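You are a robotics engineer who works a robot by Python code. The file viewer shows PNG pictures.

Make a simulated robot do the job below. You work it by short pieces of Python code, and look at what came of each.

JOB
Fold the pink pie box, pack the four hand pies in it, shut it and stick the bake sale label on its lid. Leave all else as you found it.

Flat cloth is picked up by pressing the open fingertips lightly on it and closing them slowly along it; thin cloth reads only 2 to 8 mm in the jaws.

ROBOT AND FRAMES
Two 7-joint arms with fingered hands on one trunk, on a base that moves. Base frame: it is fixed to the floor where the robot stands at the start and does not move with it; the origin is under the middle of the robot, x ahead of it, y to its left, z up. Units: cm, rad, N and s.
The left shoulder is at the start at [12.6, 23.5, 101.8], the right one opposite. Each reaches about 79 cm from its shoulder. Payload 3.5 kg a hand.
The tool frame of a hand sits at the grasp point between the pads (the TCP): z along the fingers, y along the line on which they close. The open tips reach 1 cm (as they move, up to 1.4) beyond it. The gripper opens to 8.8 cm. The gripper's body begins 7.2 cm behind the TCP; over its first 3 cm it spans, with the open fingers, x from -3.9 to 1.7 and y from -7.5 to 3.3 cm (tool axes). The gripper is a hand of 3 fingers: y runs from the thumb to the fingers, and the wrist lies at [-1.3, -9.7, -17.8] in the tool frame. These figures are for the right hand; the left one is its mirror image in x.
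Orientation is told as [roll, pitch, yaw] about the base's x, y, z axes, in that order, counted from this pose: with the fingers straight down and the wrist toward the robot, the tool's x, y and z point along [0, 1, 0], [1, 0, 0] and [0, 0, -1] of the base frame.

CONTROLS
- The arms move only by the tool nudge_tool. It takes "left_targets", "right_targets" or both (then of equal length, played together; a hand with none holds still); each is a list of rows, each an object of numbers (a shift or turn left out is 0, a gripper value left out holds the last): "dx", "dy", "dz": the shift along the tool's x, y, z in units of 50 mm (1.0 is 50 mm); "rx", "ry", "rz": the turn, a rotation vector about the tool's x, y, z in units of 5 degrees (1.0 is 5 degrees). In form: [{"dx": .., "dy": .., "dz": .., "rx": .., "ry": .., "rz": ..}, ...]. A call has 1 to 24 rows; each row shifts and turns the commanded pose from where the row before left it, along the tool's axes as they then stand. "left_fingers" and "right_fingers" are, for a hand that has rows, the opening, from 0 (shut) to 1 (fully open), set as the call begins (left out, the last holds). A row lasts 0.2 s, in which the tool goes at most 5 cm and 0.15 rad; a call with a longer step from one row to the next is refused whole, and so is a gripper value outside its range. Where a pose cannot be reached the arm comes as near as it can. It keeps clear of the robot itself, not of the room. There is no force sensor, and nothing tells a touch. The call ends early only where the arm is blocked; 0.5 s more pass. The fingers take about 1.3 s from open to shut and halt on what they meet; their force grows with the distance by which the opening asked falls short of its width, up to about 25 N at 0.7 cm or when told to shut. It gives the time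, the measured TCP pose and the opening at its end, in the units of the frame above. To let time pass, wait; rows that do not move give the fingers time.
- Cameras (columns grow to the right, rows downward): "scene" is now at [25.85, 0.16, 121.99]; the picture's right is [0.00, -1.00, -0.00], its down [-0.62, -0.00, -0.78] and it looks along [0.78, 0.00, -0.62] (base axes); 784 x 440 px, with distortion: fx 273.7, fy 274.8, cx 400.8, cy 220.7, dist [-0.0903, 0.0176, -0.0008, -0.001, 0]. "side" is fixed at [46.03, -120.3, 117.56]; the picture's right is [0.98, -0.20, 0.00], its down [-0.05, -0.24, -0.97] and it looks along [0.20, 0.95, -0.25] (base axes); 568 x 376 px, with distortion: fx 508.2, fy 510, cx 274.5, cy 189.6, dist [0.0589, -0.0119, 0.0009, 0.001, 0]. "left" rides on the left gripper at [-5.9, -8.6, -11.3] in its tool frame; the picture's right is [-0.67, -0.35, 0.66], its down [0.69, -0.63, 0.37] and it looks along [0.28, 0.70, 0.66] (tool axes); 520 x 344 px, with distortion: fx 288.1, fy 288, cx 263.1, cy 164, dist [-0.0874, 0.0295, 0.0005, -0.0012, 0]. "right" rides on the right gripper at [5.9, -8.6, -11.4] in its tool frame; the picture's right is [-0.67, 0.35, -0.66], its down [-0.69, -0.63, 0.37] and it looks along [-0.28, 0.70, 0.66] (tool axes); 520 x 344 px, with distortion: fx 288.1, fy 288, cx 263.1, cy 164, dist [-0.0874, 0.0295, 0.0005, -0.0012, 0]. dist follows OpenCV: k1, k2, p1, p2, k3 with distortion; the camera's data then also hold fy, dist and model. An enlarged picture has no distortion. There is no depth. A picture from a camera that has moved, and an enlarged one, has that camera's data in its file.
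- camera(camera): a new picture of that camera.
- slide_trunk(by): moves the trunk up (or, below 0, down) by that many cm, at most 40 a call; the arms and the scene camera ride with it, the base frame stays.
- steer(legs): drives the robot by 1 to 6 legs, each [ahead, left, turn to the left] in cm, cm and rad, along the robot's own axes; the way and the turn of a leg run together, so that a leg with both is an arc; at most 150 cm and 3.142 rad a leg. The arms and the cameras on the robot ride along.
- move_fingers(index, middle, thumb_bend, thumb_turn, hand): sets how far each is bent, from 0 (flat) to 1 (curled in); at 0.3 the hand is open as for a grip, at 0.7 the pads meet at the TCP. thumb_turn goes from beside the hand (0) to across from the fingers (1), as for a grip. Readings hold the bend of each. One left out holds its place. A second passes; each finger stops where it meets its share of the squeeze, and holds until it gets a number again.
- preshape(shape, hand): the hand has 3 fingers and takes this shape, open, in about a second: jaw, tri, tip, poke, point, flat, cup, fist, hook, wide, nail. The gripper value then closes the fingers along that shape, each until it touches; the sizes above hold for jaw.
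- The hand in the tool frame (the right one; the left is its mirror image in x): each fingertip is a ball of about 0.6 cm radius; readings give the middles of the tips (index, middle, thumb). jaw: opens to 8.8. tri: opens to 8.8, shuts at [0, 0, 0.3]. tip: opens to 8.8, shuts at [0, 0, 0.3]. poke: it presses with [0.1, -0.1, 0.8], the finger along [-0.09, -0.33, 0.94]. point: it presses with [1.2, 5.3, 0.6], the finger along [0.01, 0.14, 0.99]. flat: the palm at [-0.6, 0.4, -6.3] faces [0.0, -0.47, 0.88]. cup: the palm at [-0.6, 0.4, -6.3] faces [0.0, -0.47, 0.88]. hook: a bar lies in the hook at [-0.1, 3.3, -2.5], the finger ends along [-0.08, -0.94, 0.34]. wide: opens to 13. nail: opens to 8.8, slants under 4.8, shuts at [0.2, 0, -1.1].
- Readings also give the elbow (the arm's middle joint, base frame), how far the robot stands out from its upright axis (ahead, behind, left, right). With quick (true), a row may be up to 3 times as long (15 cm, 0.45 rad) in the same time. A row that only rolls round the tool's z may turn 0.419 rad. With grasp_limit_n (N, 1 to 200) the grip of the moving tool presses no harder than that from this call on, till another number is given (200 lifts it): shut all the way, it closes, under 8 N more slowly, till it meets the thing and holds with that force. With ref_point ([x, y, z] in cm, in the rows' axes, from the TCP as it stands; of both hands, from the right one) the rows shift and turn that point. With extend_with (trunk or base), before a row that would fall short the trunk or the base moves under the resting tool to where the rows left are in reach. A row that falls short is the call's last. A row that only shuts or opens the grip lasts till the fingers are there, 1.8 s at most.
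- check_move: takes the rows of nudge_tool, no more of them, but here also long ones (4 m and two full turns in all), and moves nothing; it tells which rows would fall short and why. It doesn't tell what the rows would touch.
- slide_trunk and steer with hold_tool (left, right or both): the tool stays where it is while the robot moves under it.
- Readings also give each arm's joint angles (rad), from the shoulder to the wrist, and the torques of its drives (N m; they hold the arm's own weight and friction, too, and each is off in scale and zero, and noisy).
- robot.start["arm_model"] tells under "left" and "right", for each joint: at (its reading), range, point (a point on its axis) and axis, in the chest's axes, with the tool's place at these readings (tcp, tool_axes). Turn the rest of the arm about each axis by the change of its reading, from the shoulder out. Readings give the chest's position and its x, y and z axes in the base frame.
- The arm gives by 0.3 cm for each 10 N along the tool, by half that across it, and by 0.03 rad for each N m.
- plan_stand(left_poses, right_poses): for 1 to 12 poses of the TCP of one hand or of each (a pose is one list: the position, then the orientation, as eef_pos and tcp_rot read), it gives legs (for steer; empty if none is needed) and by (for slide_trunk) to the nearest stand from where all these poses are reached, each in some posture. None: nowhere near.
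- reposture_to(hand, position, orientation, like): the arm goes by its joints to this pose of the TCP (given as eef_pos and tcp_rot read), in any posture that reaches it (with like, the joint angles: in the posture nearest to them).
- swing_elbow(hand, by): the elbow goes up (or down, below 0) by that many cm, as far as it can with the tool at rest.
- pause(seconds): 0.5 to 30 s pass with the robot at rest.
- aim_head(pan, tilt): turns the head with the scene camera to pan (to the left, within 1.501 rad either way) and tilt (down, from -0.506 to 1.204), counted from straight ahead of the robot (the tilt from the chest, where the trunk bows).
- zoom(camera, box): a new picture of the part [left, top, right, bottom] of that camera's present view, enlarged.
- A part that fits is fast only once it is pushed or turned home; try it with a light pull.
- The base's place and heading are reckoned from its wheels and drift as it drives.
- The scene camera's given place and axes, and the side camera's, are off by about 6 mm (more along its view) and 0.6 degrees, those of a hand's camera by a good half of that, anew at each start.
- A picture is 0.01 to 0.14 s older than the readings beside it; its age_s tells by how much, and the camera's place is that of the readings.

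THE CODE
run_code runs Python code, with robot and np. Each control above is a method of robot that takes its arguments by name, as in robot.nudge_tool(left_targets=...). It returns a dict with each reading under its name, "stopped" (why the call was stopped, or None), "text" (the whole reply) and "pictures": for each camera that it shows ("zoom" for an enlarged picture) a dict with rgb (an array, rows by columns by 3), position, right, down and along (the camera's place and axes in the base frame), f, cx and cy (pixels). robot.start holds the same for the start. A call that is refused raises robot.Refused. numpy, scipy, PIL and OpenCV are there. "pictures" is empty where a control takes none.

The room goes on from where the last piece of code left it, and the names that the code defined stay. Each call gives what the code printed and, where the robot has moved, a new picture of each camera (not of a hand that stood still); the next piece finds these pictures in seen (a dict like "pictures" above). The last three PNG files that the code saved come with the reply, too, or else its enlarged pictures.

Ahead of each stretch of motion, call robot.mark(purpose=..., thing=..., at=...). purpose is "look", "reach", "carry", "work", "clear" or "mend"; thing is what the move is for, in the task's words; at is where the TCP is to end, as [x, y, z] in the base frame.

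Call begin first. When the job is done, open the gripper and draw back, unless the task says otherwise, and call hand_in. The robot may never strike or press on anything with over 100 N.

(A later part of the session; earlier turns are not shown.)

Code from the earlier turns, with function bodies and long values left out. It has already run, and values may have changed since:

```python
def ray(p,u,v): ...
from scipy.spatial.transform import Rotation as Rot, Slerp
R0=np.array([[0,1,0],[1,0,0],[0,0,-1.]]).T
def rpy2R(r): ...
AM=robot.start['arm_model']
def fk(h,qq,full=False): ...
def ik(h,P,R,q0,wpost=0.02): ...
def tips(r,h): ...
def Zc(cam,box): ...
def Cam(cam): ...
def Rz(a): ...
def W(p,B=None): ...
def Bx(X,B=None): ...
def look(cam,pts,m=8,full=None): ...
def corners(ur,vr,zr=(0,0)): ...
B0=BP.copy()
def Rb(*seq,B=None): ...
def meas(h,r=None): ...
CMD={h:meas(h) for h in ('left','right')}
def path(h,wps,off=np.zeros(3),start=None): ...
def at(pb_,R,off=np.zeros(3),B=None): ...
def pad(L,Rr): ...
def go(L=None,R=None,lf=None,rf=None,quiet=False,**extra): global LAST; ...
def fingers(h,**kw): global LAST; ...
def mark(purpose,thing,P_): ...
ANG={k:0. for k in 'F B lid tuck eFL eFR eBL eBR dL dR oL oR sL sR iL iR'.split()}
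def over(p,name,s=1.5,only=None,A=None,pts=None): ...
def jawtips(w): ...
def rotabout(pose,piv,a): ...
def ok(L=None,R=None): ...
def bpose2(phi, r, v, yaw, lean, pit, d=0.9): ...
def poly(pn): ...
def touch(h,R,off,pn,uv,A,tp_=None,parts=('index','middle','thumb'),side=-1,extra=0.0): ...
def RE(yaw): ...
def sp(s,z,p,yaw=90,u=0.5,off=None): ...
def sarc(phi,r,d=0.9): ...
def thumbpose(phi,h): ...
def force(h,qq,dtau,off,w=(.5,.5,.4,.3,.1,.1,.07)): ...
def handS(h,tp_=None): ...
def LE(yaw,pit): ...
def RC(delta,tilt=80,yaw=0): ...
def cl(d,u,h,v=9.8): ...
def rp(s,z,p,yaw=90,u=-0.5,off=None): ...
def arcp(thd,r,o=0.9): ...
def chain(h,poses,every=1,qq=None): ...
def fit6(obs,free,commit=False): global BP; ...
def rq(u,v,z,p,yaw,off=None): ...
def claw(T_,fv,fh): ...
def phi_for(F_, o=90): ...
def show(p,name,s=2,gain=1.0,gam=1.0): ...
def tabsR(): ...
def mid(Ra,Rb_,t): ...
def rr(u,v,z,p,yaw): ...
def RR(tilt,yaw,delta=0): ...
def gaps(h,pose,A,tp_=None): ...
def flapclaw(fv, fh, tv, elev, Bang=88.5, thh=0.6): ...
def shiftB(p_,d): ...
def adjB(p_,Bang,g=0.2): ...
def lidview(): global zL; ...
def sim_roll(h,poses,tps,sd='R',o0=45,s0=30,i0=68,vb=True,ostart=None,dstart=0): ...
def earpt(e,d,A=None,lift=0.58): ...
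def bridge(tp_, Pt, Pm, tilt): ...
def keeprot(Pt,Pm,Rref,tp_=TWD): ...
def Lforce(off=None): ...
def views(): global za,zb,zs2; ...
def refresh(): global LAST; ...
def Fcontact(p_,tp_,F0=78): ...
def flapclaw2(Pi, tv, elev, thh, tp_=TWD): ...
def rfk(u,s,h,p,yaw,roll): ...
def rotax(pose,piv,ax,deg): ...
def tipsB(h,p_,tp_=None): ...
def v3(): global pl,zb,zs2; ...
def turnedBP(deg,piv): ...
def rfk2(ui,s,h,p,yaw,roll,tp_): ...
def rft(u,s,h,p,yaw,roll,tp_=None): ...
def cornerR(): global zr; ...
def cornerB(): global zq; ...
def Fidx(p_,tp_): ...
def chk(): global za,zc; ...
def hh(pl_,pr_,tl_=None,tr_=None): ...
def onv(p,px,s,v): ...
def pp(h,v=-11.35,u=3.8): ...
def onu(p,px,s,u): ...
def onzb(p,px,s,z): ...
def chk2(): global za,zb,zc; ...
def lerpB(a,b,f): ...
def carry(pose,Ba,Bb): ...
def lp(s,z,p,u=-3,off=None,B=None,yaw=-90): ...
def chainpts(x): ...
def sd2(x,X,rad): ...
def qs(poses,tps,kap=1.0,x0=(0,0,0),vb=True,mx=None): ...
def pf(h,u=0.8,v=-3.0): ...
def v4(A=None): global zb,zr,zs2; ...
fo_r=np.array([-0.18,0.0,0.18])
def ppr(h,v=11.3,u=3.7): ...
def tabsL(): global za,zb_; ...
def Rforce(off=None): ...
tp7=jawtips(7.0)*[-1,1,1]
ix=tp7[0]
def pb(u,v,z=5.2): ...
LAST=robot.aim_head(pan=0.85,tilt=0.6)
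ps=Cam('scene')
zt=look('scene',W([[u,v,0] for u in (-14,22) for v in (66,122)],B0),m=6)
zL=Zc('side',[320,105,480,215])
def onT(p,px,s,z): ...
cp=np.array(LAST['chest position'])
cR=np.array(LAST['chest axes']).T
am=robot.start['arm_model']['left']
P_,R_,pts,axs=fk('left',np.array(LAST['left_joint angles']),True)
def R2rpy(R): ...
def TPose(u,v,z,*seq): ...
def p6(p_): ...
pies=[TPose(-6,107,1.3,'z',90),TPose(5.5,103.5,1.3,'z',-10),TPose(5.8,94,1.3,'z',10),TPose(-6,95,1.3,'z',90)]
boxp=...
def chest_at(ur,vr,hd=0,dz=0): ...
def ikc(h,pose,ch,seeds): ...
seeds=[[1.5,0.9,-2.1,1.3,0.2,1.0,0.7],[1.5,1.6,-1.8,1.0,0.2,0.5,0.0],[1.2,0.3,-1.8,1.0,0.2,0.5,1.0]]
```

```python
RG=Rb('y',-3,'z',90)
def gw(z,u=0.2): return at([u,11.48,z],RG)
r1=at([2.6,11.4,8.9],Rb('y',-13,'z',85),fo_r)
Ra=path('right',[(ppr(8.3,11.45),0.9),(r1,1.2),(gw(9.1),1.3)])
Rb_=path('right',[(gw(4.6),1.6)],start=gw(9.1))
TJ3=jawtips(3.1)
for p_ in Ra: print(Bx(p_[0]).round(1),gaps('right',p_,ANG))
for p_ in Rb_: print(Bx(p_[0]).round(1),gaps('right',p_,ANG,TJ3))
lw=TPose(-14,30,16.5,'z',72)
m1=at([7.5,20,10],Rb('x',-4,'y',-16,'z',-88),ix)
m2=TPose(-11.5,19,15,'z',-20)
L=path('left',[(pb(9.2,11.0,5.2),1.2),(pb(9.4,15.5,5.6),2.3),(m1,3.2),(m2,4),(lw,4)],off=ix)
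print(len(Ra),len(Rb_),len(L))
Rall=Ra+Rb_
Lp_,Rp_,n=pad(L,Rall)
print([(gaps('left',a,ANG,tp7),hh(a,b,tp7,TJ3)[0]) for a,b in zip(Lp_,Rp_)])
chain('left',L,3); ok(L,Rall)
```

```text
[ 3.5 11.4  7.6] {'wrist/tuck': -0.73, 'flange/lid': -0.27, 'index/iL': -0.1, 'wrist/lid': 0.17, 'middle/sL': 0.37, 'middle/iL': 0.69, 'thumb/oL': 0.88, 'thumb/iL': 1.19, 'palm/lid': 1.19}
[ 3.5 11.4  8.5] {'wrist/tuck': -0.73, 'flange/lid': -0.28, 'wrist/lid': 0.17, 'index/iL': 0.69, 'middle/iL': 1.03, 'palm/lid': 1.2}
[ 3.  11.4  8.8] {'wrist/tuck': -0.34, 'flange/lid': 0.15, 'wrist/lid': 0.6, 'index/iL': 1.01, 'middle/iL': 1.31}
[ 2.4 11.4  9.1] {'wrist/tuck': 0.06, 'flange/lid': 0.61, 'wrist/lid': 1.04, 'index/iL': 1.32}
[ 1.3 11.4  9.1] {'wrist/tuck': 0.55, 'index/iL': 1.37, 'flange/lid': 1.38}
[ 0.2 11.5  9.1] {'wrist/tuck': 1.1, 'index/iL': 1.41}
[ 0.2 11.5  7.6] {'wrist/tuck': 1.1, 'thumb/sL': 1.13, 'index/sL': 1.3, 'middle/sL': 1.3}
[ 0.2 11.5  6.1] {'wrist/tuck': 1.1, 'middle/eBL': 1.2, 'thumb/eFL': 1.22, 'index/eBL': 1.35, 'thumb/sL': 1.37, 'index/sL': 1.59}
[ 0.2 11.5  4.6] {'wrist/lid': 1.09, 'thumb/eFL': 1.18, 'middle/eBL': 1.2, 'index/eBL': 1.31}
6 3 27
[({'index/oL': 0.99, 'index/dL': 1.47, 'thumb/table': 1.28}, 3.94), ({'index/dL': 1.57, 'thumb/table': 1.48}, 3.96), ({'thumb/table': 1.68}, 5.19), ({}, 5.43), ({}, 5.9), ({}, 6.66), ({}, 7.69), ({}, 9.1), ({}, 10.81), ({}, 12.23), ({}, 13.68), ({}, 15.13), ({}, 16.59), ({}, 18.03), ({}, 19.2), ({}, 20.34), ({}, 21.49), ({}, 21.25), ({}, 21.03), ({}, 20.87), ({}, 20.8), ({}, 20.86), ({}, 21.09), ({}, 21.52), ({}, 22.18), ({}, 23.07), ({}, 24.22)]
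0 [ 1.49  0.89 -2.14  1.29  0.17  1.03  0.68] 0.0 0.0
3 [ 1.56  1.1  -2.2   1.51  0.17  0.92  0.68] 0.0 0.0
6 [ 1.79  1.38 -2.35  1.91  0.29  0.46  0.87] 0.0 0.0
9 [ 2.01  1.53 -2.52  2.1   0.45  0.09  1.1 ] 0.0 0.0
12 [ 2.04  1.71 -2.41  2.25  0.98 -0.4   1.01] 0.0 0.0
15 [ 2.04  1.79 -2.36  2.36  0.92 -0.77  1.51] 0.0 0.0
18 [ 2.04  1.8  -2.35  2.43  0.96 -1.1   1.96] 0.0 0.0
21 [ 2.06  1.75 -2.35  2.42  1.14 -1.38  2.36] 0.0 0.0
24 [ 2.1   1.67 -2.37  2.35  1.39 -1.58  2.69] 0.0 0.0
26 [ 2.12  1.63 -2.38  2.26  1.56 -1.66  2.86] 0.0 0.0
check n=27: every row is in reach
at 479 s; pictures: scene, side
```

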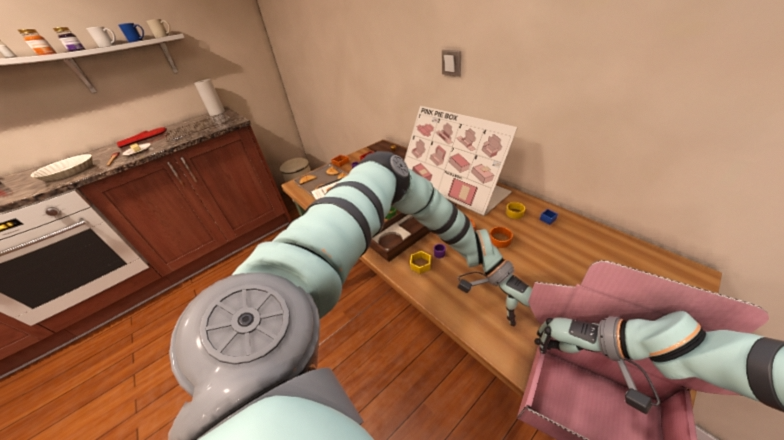

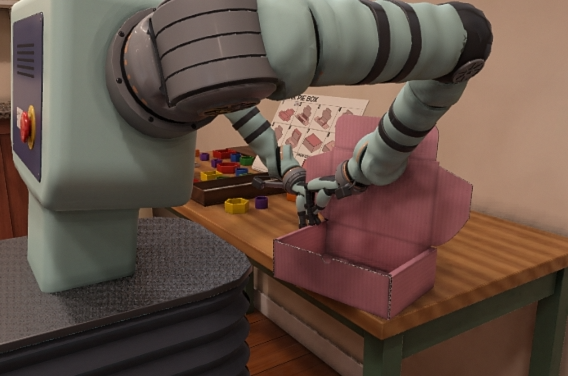

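```python
lw=TPose(-53.3+35,-11.7+52,16.5,'z',3)
m2=TPose(-11,22,14.5,'y',-6,'z',-42)
L=path('left',[(pb(9.2,11.0,5.2),1.2),(pb(9.4,15.5,5.6),2.3),(m1,3.2),(m2,4),(lw,4)],off=ix)
print(len(L)); chain('left',L,4)
if ok(L,Rall):
    mark('reach','pie box',gw(4.6)[0])
    if go(L[:2],Ra[:2],quiet=True): go(L[2:],Ra[2:]+Rb_,rf=0.36)
    zb=look('scene',corners((-10,11),(-13,14),(0,9)),m=4); over(zb,'a.png',1.6,pts=tips(LAST,'right'))
    zr=Cam('right'); over(zr,'b.png',2,pts=tips(LAST,'right'))
```

```text
18
0 [ 1.49  0.89 -2.14  1.29  0.17  1.03  0.68] 0.0 0.0
4 [ 1.64  1.21 -2.25  1.68  0.21  0.75  0.74] 0.0 0.0
8 [ 2.    1.57 -2.54  2.    0.14  0.32  1.14] 0.0 0.0
12 [ 2.11  2.03 -2.47  2.11 -1.47  0.42  2.74] 0.0 0.0
16 [ 2.32  2.45 -2.44  2.07 -1.99  0.9   2.97] 0.0 0.0
17 [ 2.39  2.54 -2.42  2.04 -2.1   1.04  2.97] 0.01 0.0
check n=18: every row is in reach
STOPPED stopped in row 9 (right hand): the arm was blocked; the commanded pose is now the measured one
left tcp [ 8.6  30.9  12.31] err [  1.34 -24.83  -4.19] [ -9.4  -6.4 -59.1] w 6.86 bend [0.39, 0.39, 0.39, 0.98]
   tips [[9.43, 26.96, 12.77], [10.66, 27.41, 12.69], [7.3, 34.62, 11.29]] tq [8.16, 1.54, 4.21, -0.55, 0.07, 0.02, 0.14] q [1.84, 1.63, -2.33, 2.02, -0.14, 0.33, 1.37] elb [-9. 58. 48.]
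right tcp [ 0.3  11.93  7.36] err [0.1  0.45 2.76] [ 0.   0.5 -0.4] w 1.0 bend [0.75, 0.75, 0.79, 1.0]
   tips [[-0.05, 11.62, 7.6], [1.25, 11.76, 7.91], [0.28, 12.57, 7.95]] tq [8.94, 4.62, 2.56, -2.03, -0.04, -0.51, -0.22] q [1.97, 0.35, -2.18, 1.58, 0.1, 0.4, 1.28] elb [-11. -14.  46.]
at 486 s; pictures: scene, right, left, side, a.png, b.png
```

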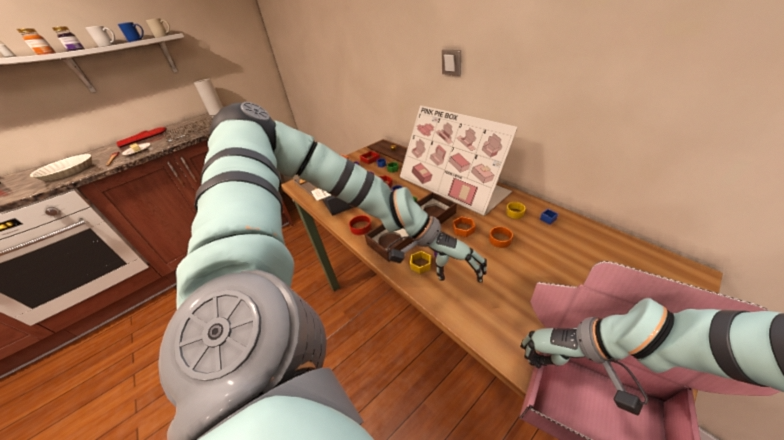

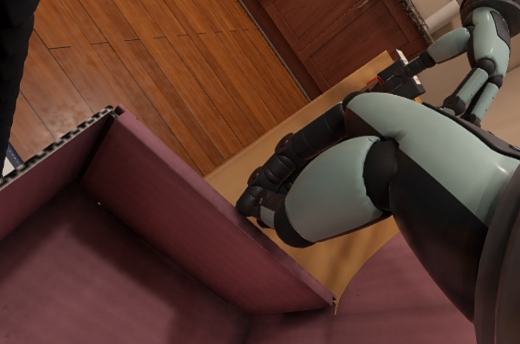

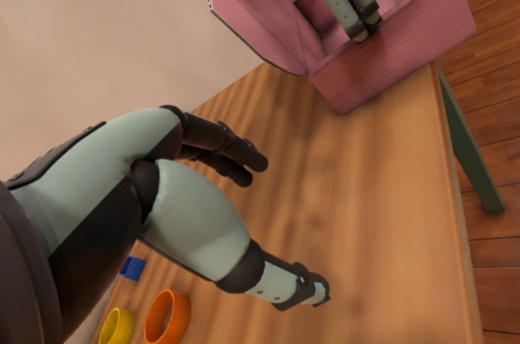

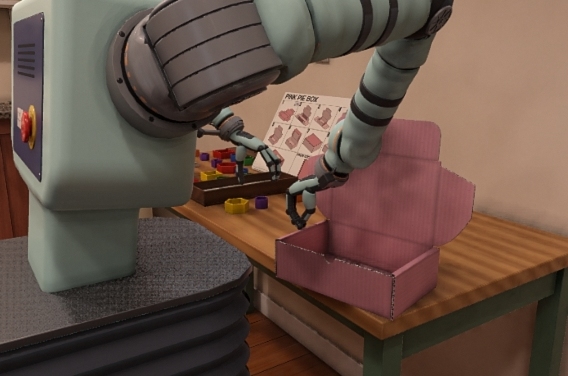

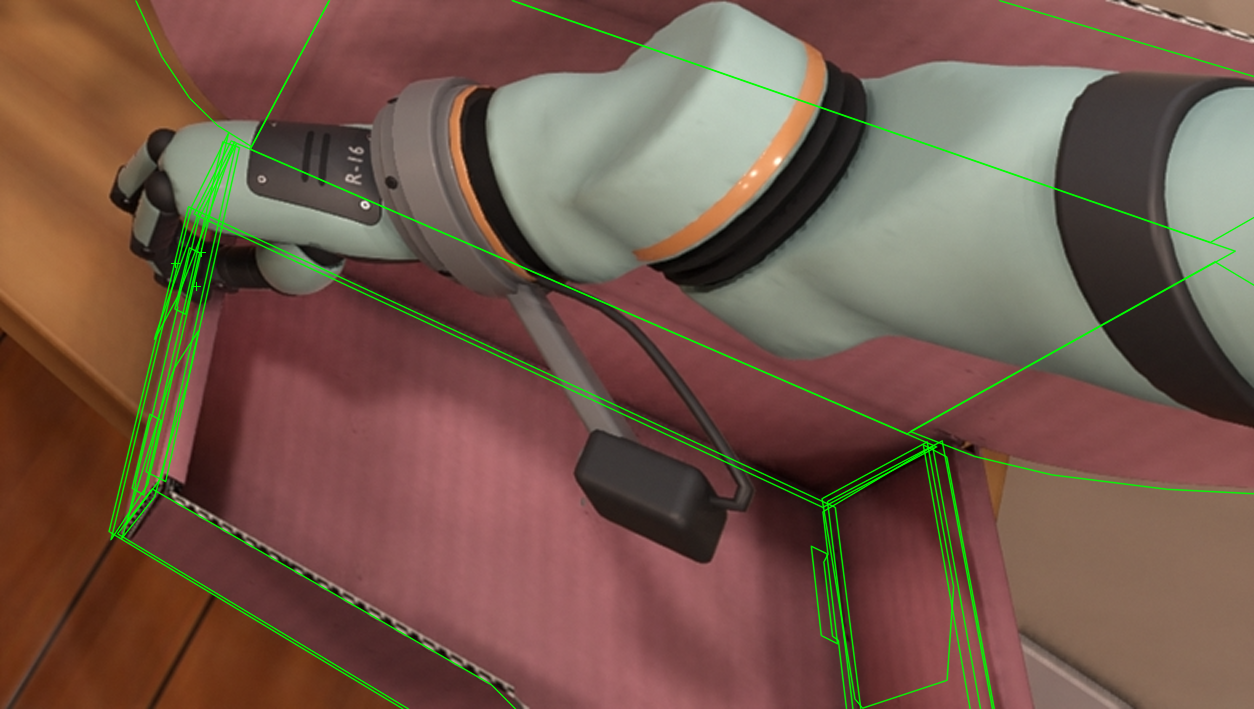

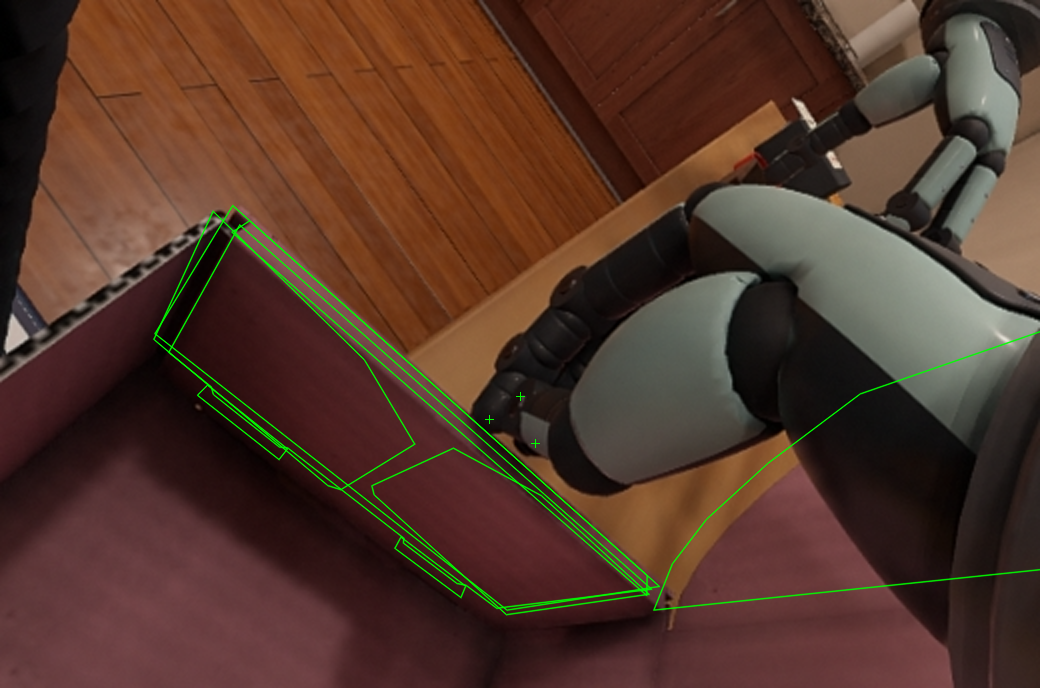

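```python
print(LAST['text'])
CMD['left']=meas('left'); CMD['right']=meas('right')
za=Zc('right',[215,150,325,245]); show(za,'a.png',2,2.2,0.8)
zb2=look('left',corners((-3,3),(10,15),(6.5,12)),m=6); show(zb2,'b.png',2,1.6,0.85)
zc=look('side',corners((-9,4),(9,15),(5,13)),m=3); show(zc,'c.png',1.8,1.8,0.8)
```

```text
time: 485.7
left_eef_pos: [65.06, -10.75, 90.5]
left_tcp_rot: [-0.046, -0.184, -0.599]
left_width: 6.86
left_shape: jaw
left_bend: [0.39, 0.39, 0.39, 0.98]
left_fingertips: [[-0.46, 4.02, 0.3], [0.85, 3.97, 0.31], [-0.03, -4.06, 0.28]]
left_joint angles: [1.845, 1.627, -2.327, 2.023, -0.141, 0.326, 1.372]
left_joint torques: [8.16, 1.54, 4.21, -0.55, 0.07, 0.02, 0.14]
left_elbow: [34.67, 0.36, 125.7]
right_eef_pos: [69.88, -30.89, 85.55]
right_tcp_rot: [0.008, -0.053, 2.21]
right_width: 1.0
right_shape: jaw
right_bend: [0.75, 0.75, 0.79, 1.0]
right_fingertips: [[0.35, -0.3, -0.25], [-0.94, -0.13, -0.57], [0.03, 0.67, -0.56]]
right_joint angles: [1.97, 0.347, -2.185, 1.578, 0.105, 0.398, 1.276]
right_joint torques: [8.94, 4.62, 2.56, -2.03, -0.04, -0.51, -0.22]
right_elbow: [76.54, -58.33, 123.85]
left joints allow a turn about the tool's z of: [4.712, -1.92]
right joints allow a turn about the tool's z of: [2.269, -1.571]
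trunk travel left (down, up): [-24.1, 21.4]
robot x, y, heading: [35.68, -52.97, 0.361]
stands out: [48.5, 25.2, 58.2, 29.9]
chest position: [36.66, -52.44, 116.15]
chest axes: [[0.9289, 0.3481, -0.1267], [-0.3511, 0.9363, -0.0015], [0.1181, 0.0459, 0.9919]]
head pan, tilt: [0.85, 0.6]
stopped in row 9 (right hand): the arm was blocked; the commanded pose is now the measured one
at 486 s; pictures: a.png, b.png, c.png
```

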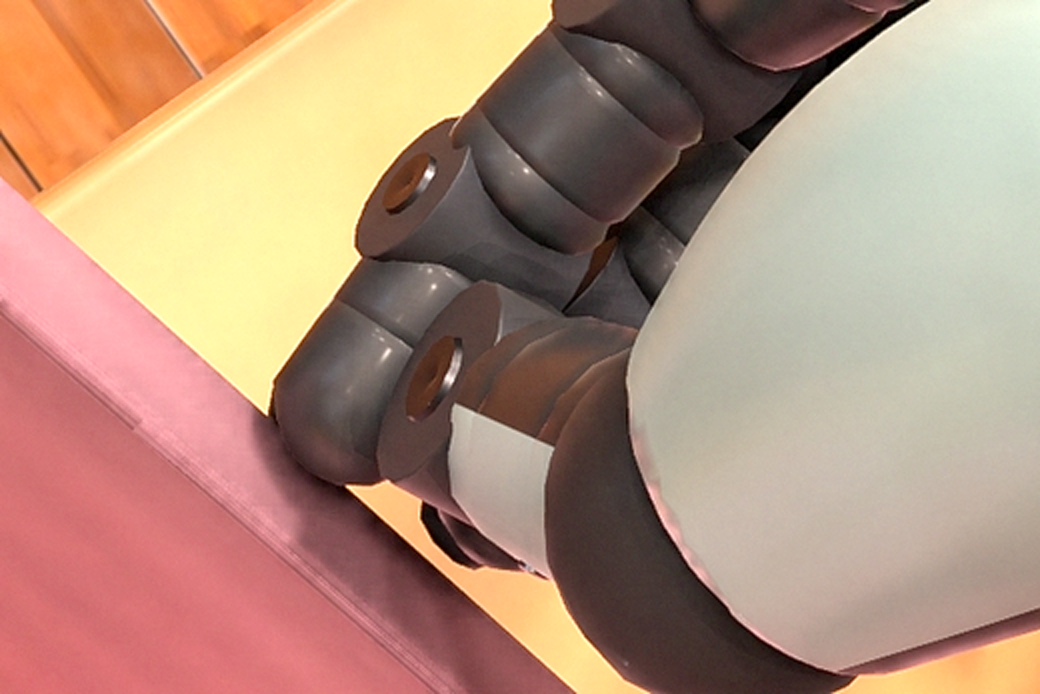

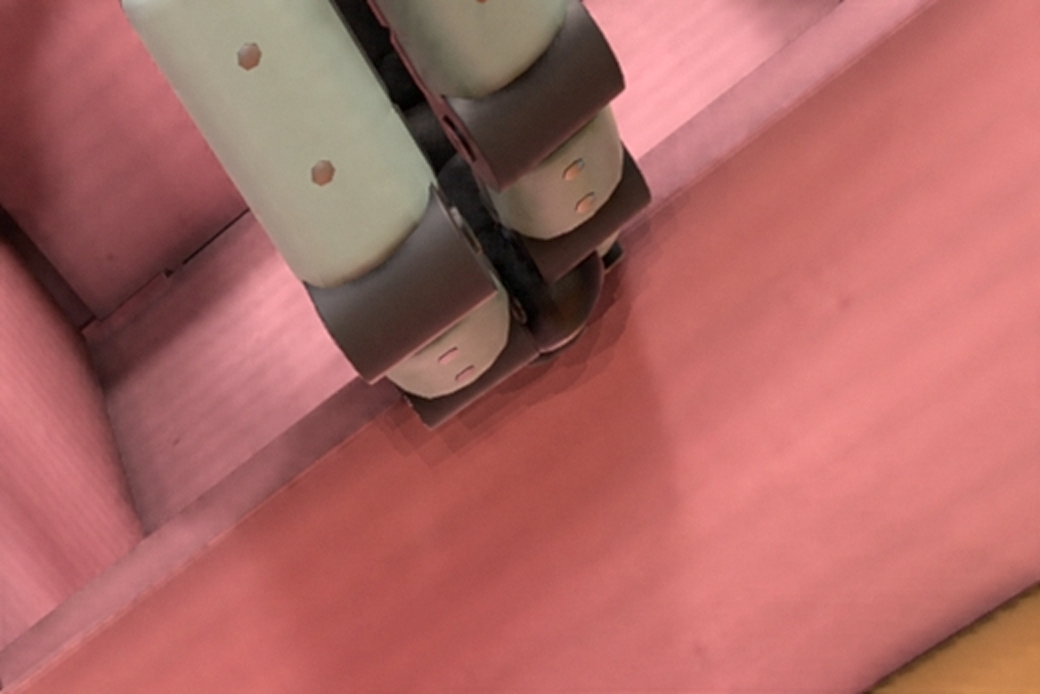

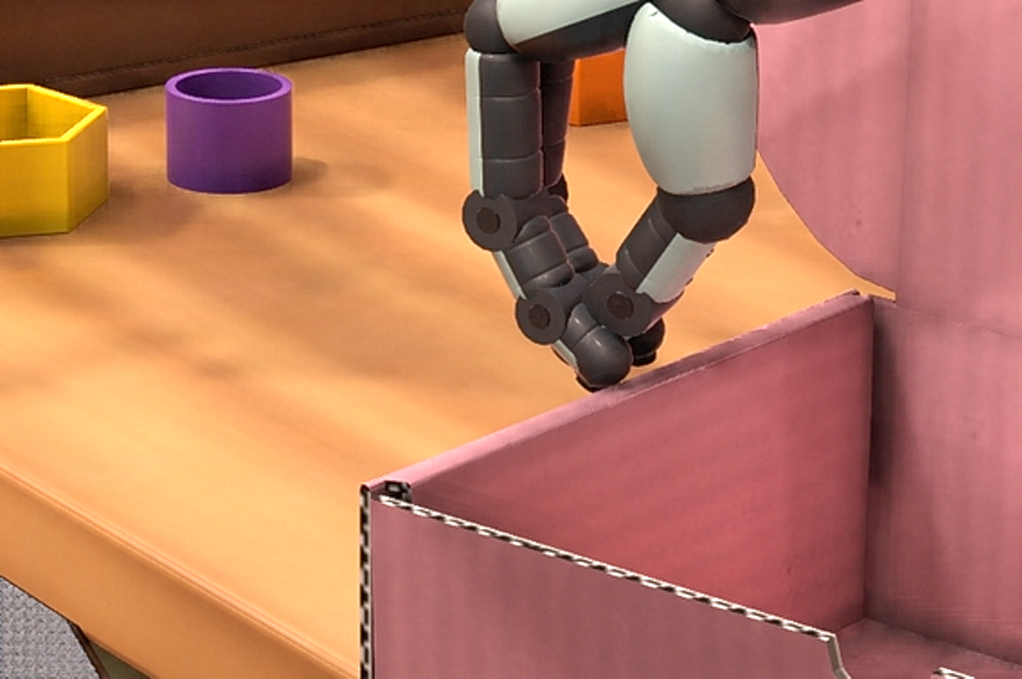

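```python
up=shiftB(CMD['right'],[0,-0.6,2.0])
mark('mend','right hand fingers',up[0])
go(None,path('right',[(shiftB(CMD['right'],[0,0,1.0]),1.0),(up,1.2)]),quiet=True)
print(LAST['right_bend'],LAST['right_fingertips'])
fingers('right',middle=0.45)
za=Zc('right',[195,130,345,255]); show(za,'a.png',2,2.2,0.8)
```

```text
[0.75, 0.75, 0.79, 1.0] [[0.35, -0.3, -0.25], [-0.9, -0.17, -0.43], [0.03, 0.67, -0.56]]
right [0.75, 0.75, 0.78, 1.0] [[0.36, -0.4, -0.34], [-0.9, -0.17, -0.43], [0.03, 0.67, -0.56]] None
at 487 s; pictures: scene, right, side, a.png
```

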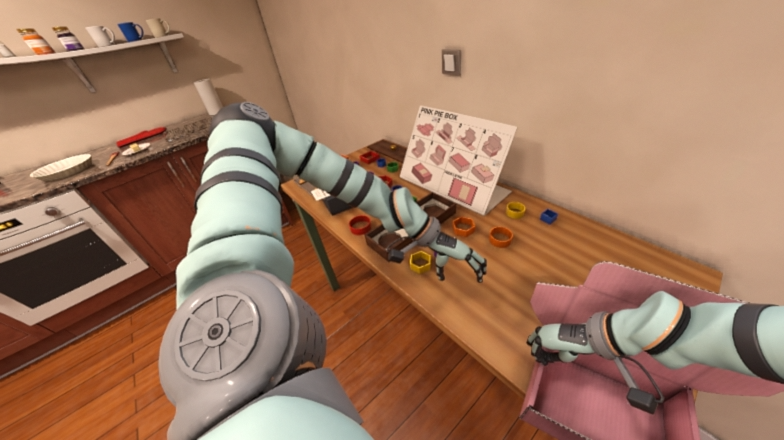

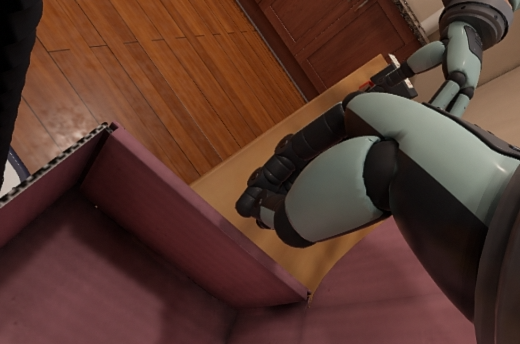

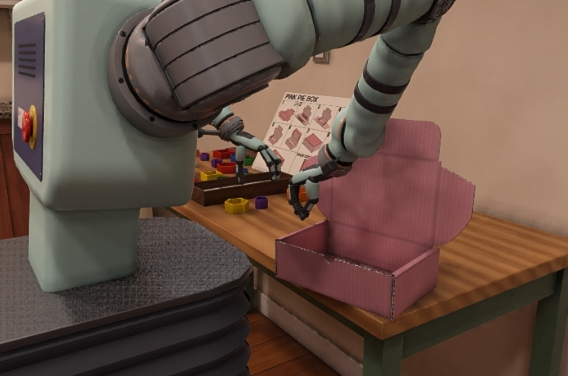

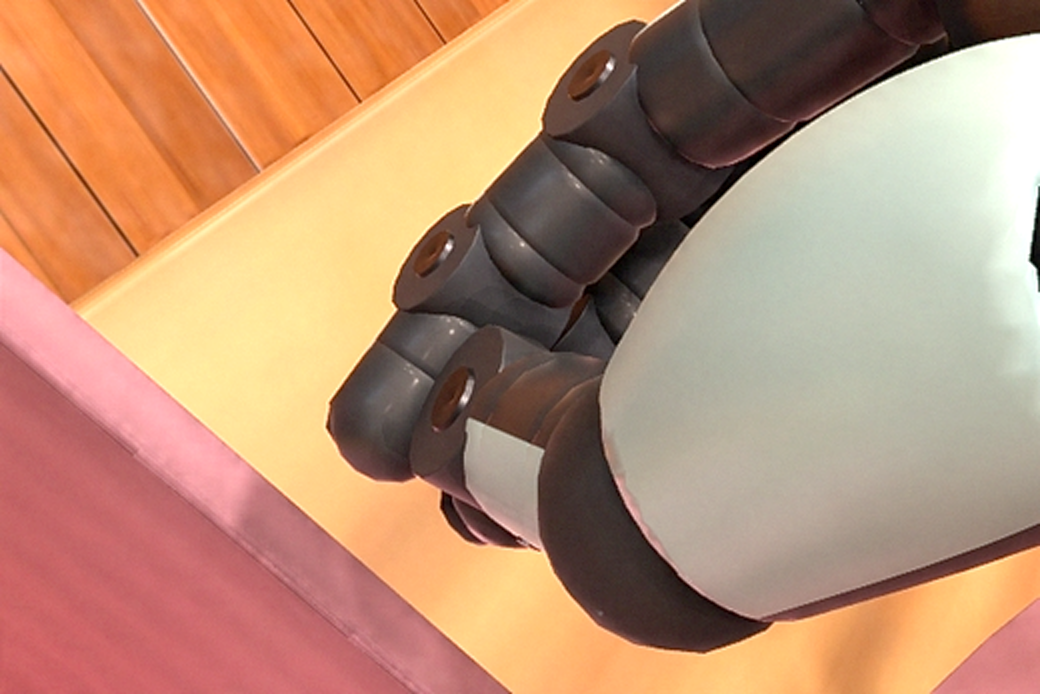

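```python
fingers('right',thumb_turn=0.8,middle=0.3)
za=Zc('right',[175,110,375,275]); show(za,'a.png',2,2.2,0.8)
zc=look('side',corners((-4,4),(8,16),(7,17)),m=3); show(zc,'c.png',1.8,1.8,0.8)
```

```text
right [0.75, 0.75, 0.78, 1.0] [[0.36, -0.4, -0.34], [-0.9, -0.17, -0.43], [0.03, 0.67, -0.56]] None
at 488 s; pictures: scene, side, a.png, c.png
```

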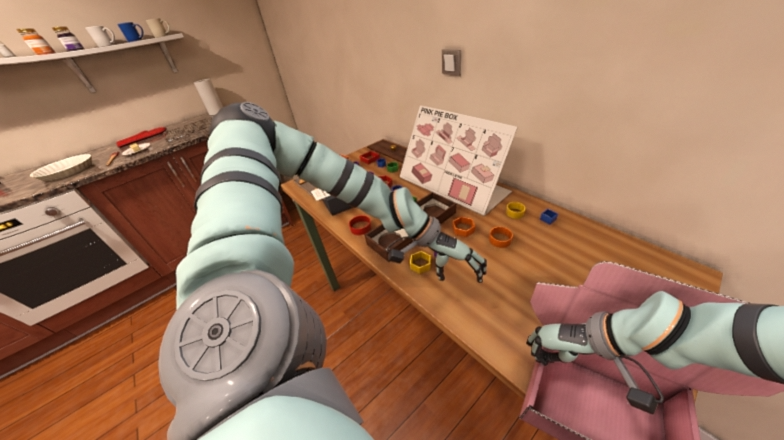

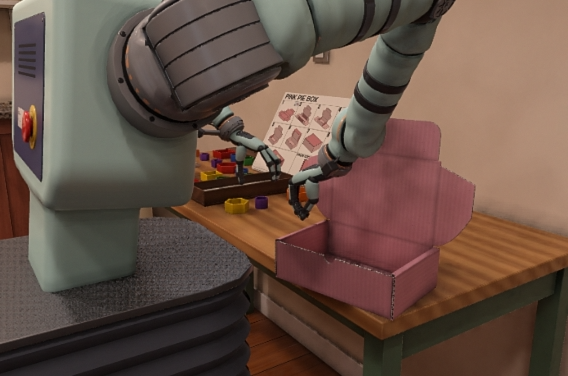

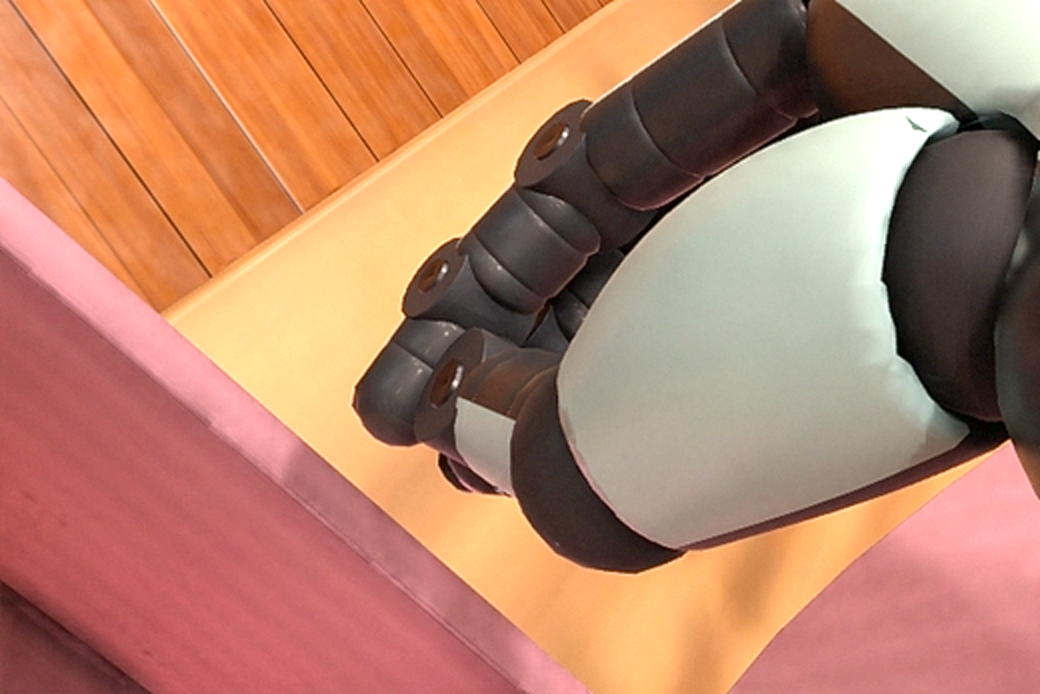

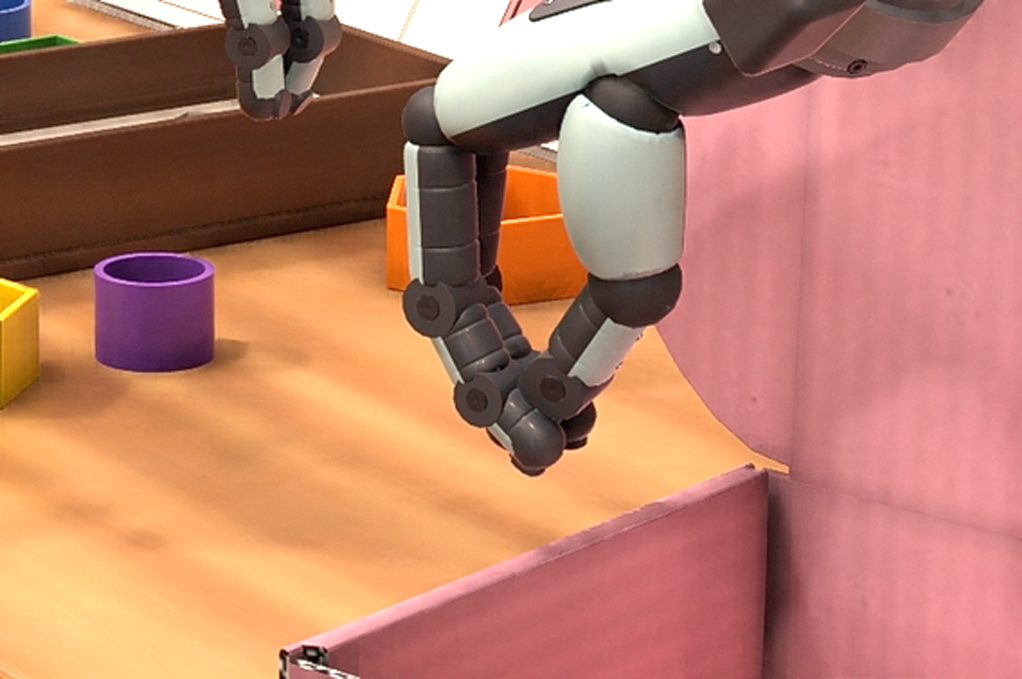

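```python
fingers('right',thumb_bend=0.95,thumb_turn=1.0)
zc=look('side',corners((-4,4),(8,16),(7,17)),m=3); show(zc,'c.png',1.8,1.8,0.8)
```

```text
right [0.74, 0.74, 0.82, 1.0] [[0.5, -0.08, -0.15], [-0.94, 0.25, -0.59], [0.0, 1.19, -0.57]] None
at 489 s; pictures: scene, side, c.png
```

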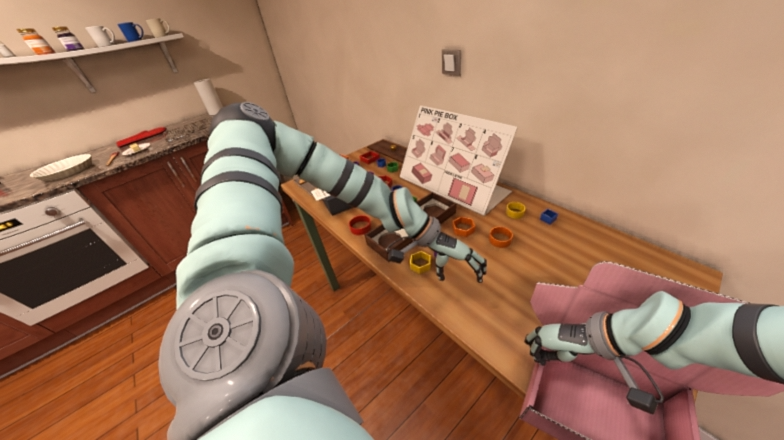

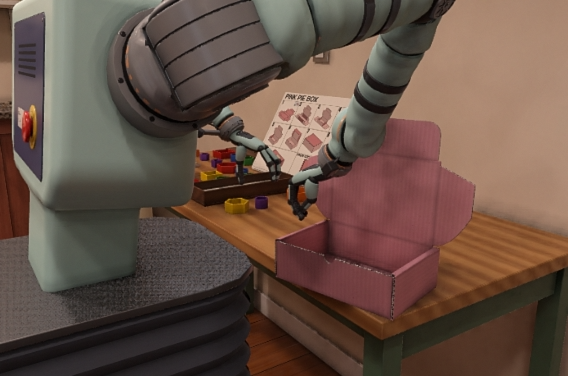

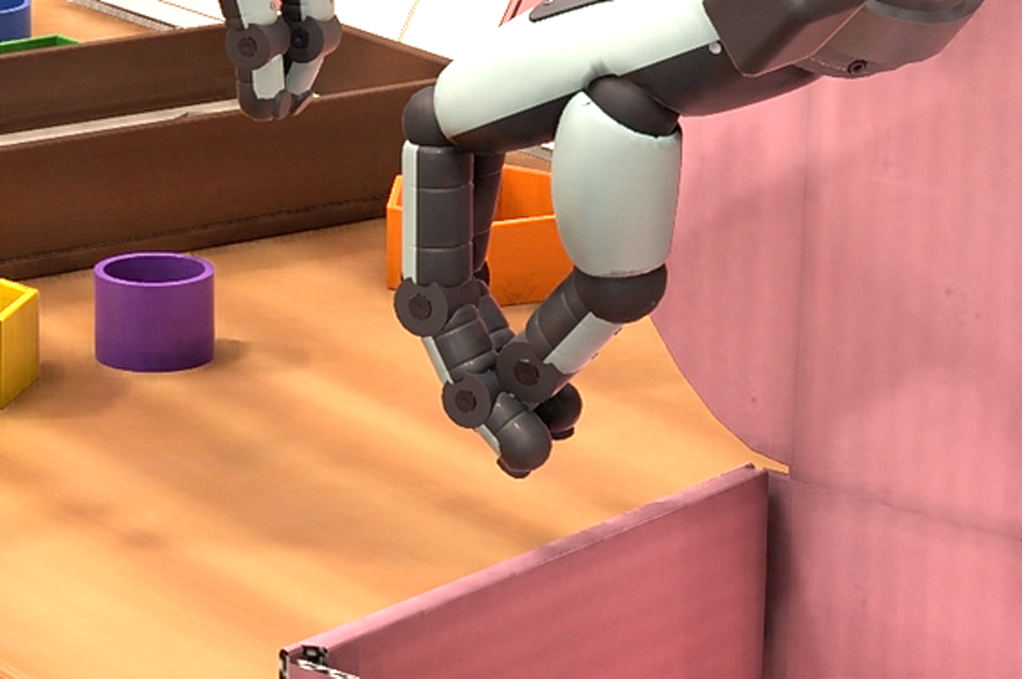

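```python
fingers('right',index=0.92,middle=0.92)
zc=look('side',corners((-4,4),(8,16),(7,17)),m=3); show(zc,'c.png',1.8,1.8,0.8)
za=Zc('right',[175,110,375,275]); show(za,'a.png',2,2.2,0.8)
```

```text
right [0.78, 0.81, 0.84, 1.0] [[0.36, -0.5, -1.15], [-0.82, -0.6, -1.62], [0.09, 1.41, -1.03]] None
at 491 s; pictures: scene, right, side, c.png, a.png
```

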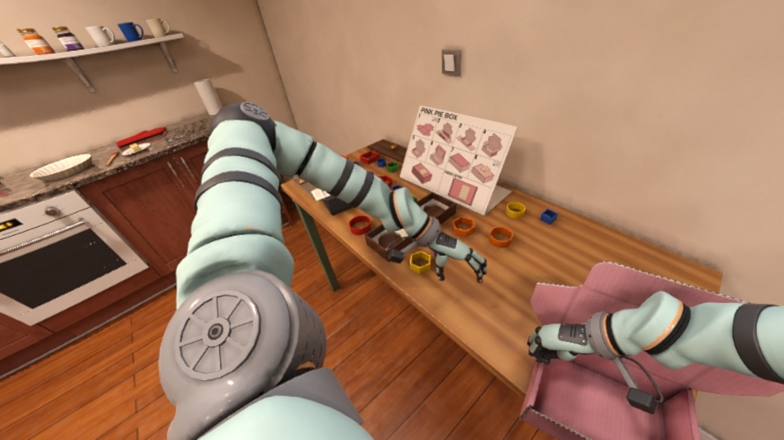

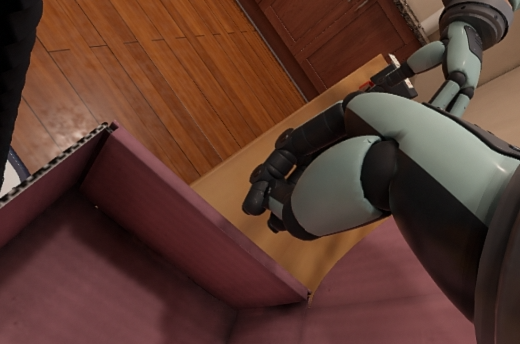

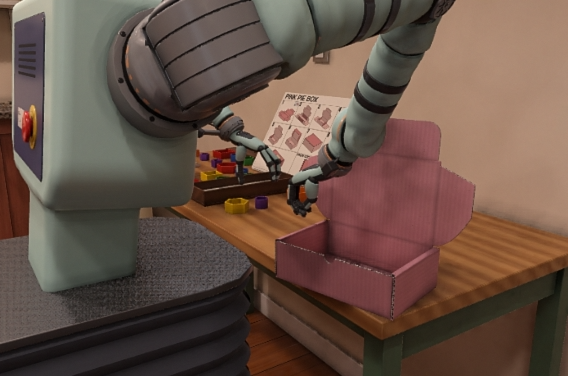

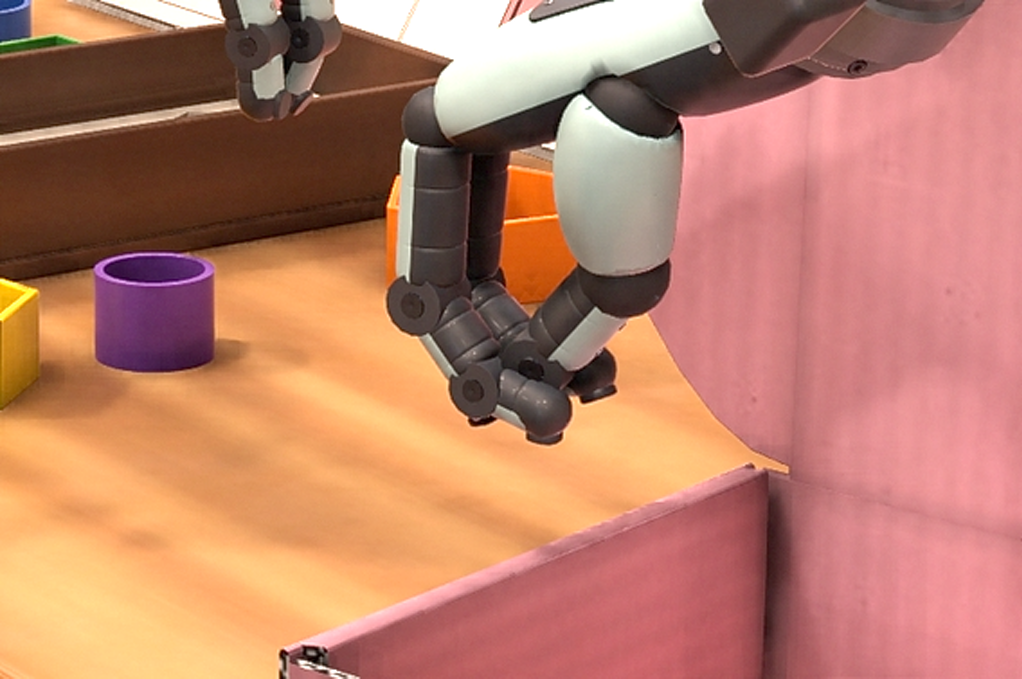

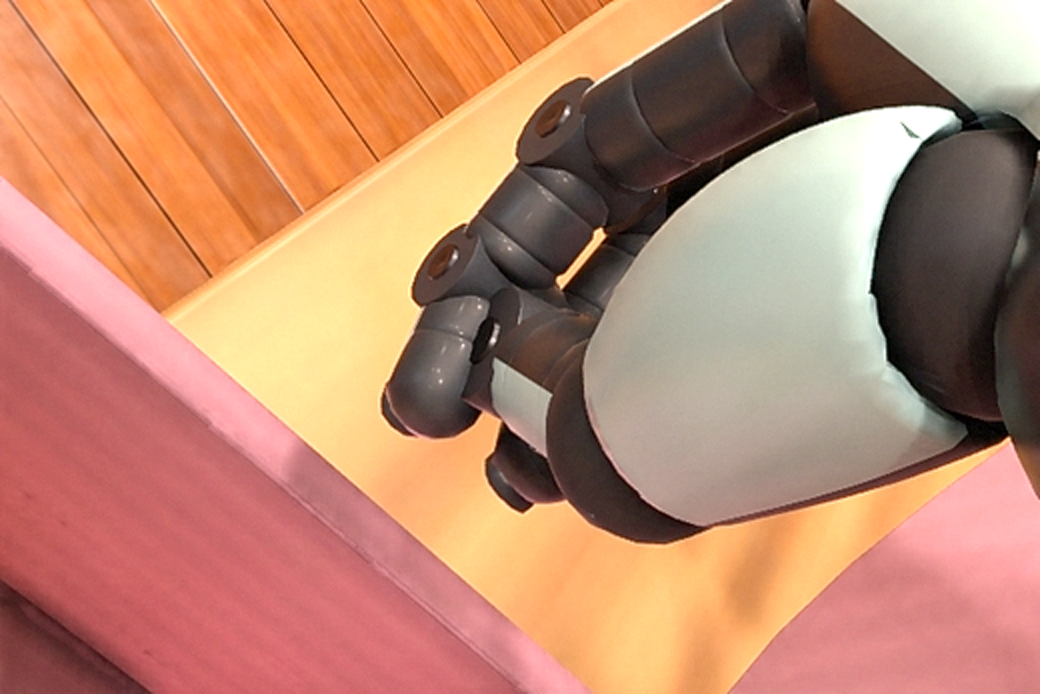

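```python
fingers('right',thumb_bend=0.5)
zc=look('side',corners((-4,4),(8,16),(7,17)),m=3); show(zc,'c.png',1.8,1.8,0.8)
```

```text
right [0.81, 0.82, 0.78, 1.0] [[0.41, -0.92, -1.36], [-0.88, -1.05, -1.83], [0.1, 0.75, -0.51]] None
at 492 s; pictures: scene, side, c.png
```

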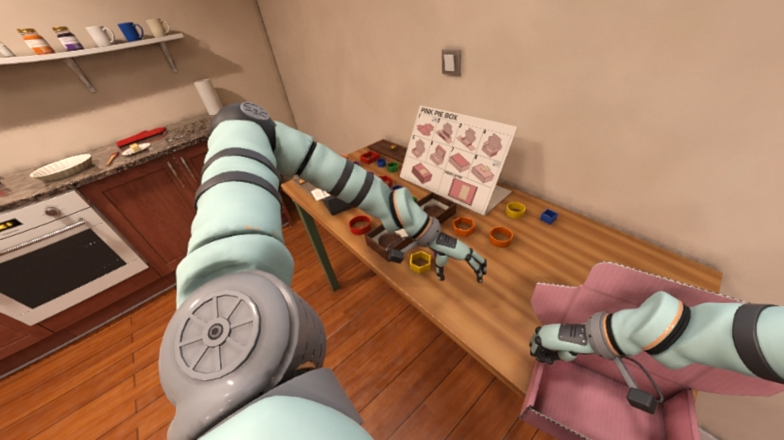

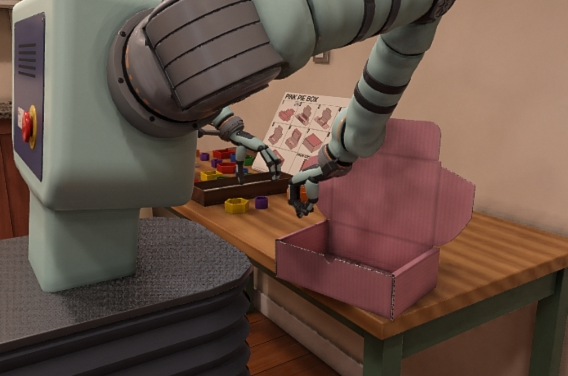

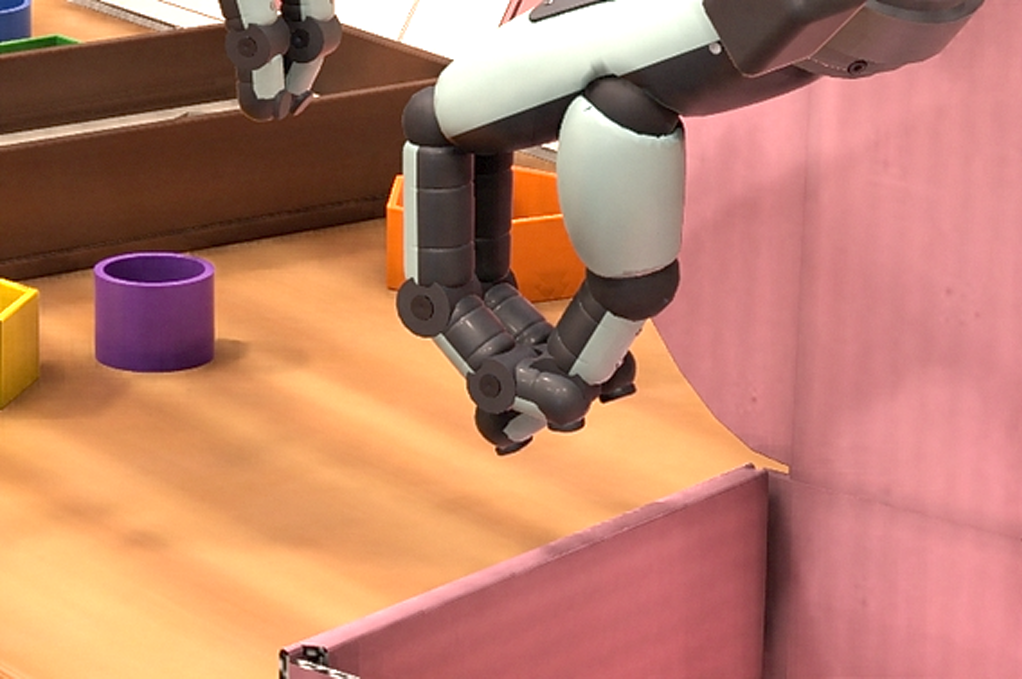

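```python
fingers('right',thumb_bend=0.45)
zc=look('side',corners((-4,4),(8,16),(7,17)),m=3); show(zc,'c.png',1.8,1.8,0.8)
```

```text
right [0.81, 0.83, 0.77, 1.0] [[0.41, -0.92, -1.36], [-0.88, -1.05, -1.83], [0.1, 0.73, -0.38]] None
at 493 s; pictures: scene, side, c.png
```

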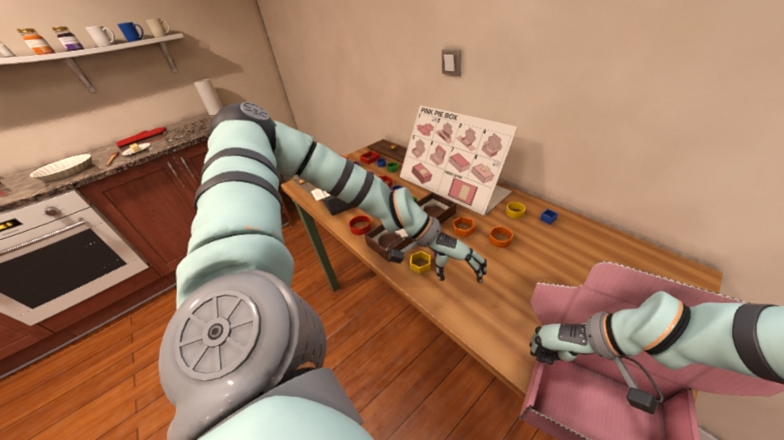

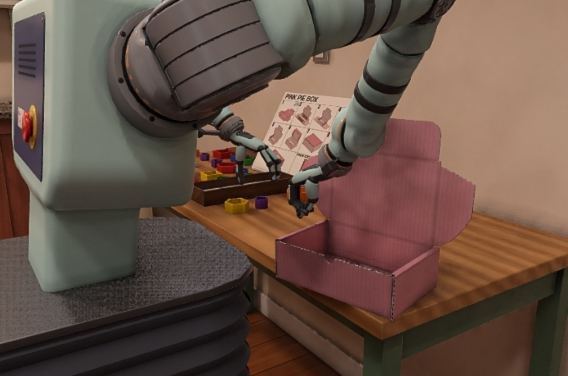

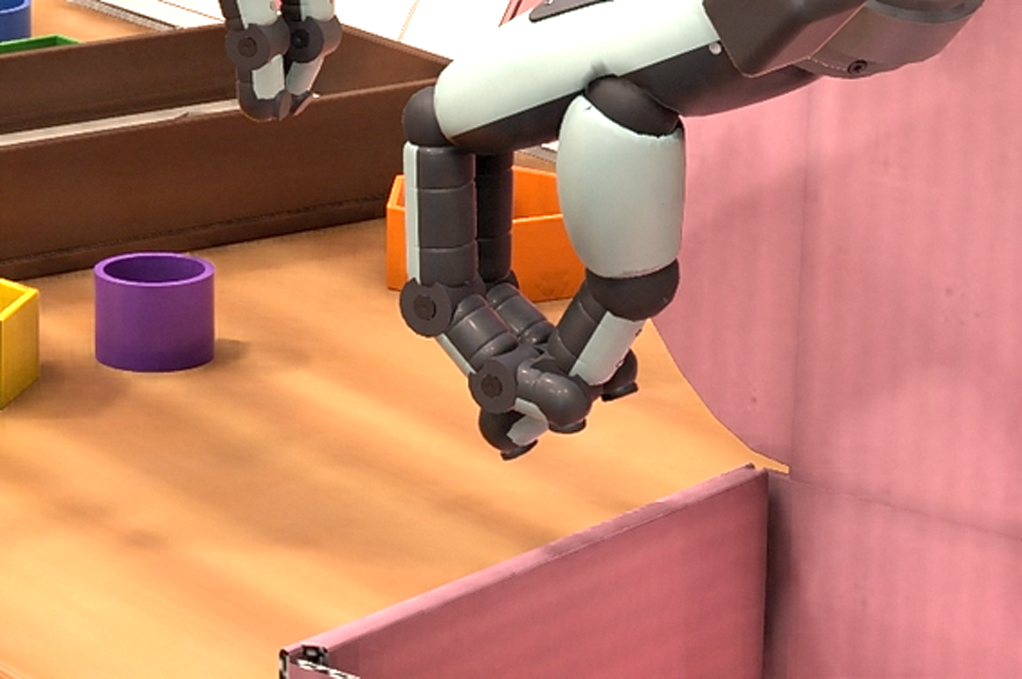

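```python
fingers('right',index=1.0,middle=1.0)
if LAST['right_bend'][0]<0.9: fingers('right',index=0.98,middle=0.98)
zc=look('side',corners((-4,4),(8,16),(7,17)),m=3); show(zc,'c.png',1.8,1.8,0.8)
za=Zc('right',[175,110,375,275]); show(za,'a.png',2,2.2,0.8)
```

```text
right [0.81, 0.83, 0.77, 1.0] [[0.4, -0.96, -1.46], [-0.92, -1.22, -1.95], [-0.02, 0.58, -0.38]] None
right [0.81, 0.84, 0.79, 1.0] [[0.4, -0.96, -1.46], [-0.96, -1.29, -1.98], [0.07, 0.51, -0.43]] None
at 495 s; pictures: scene, side, c.png, a.png
```

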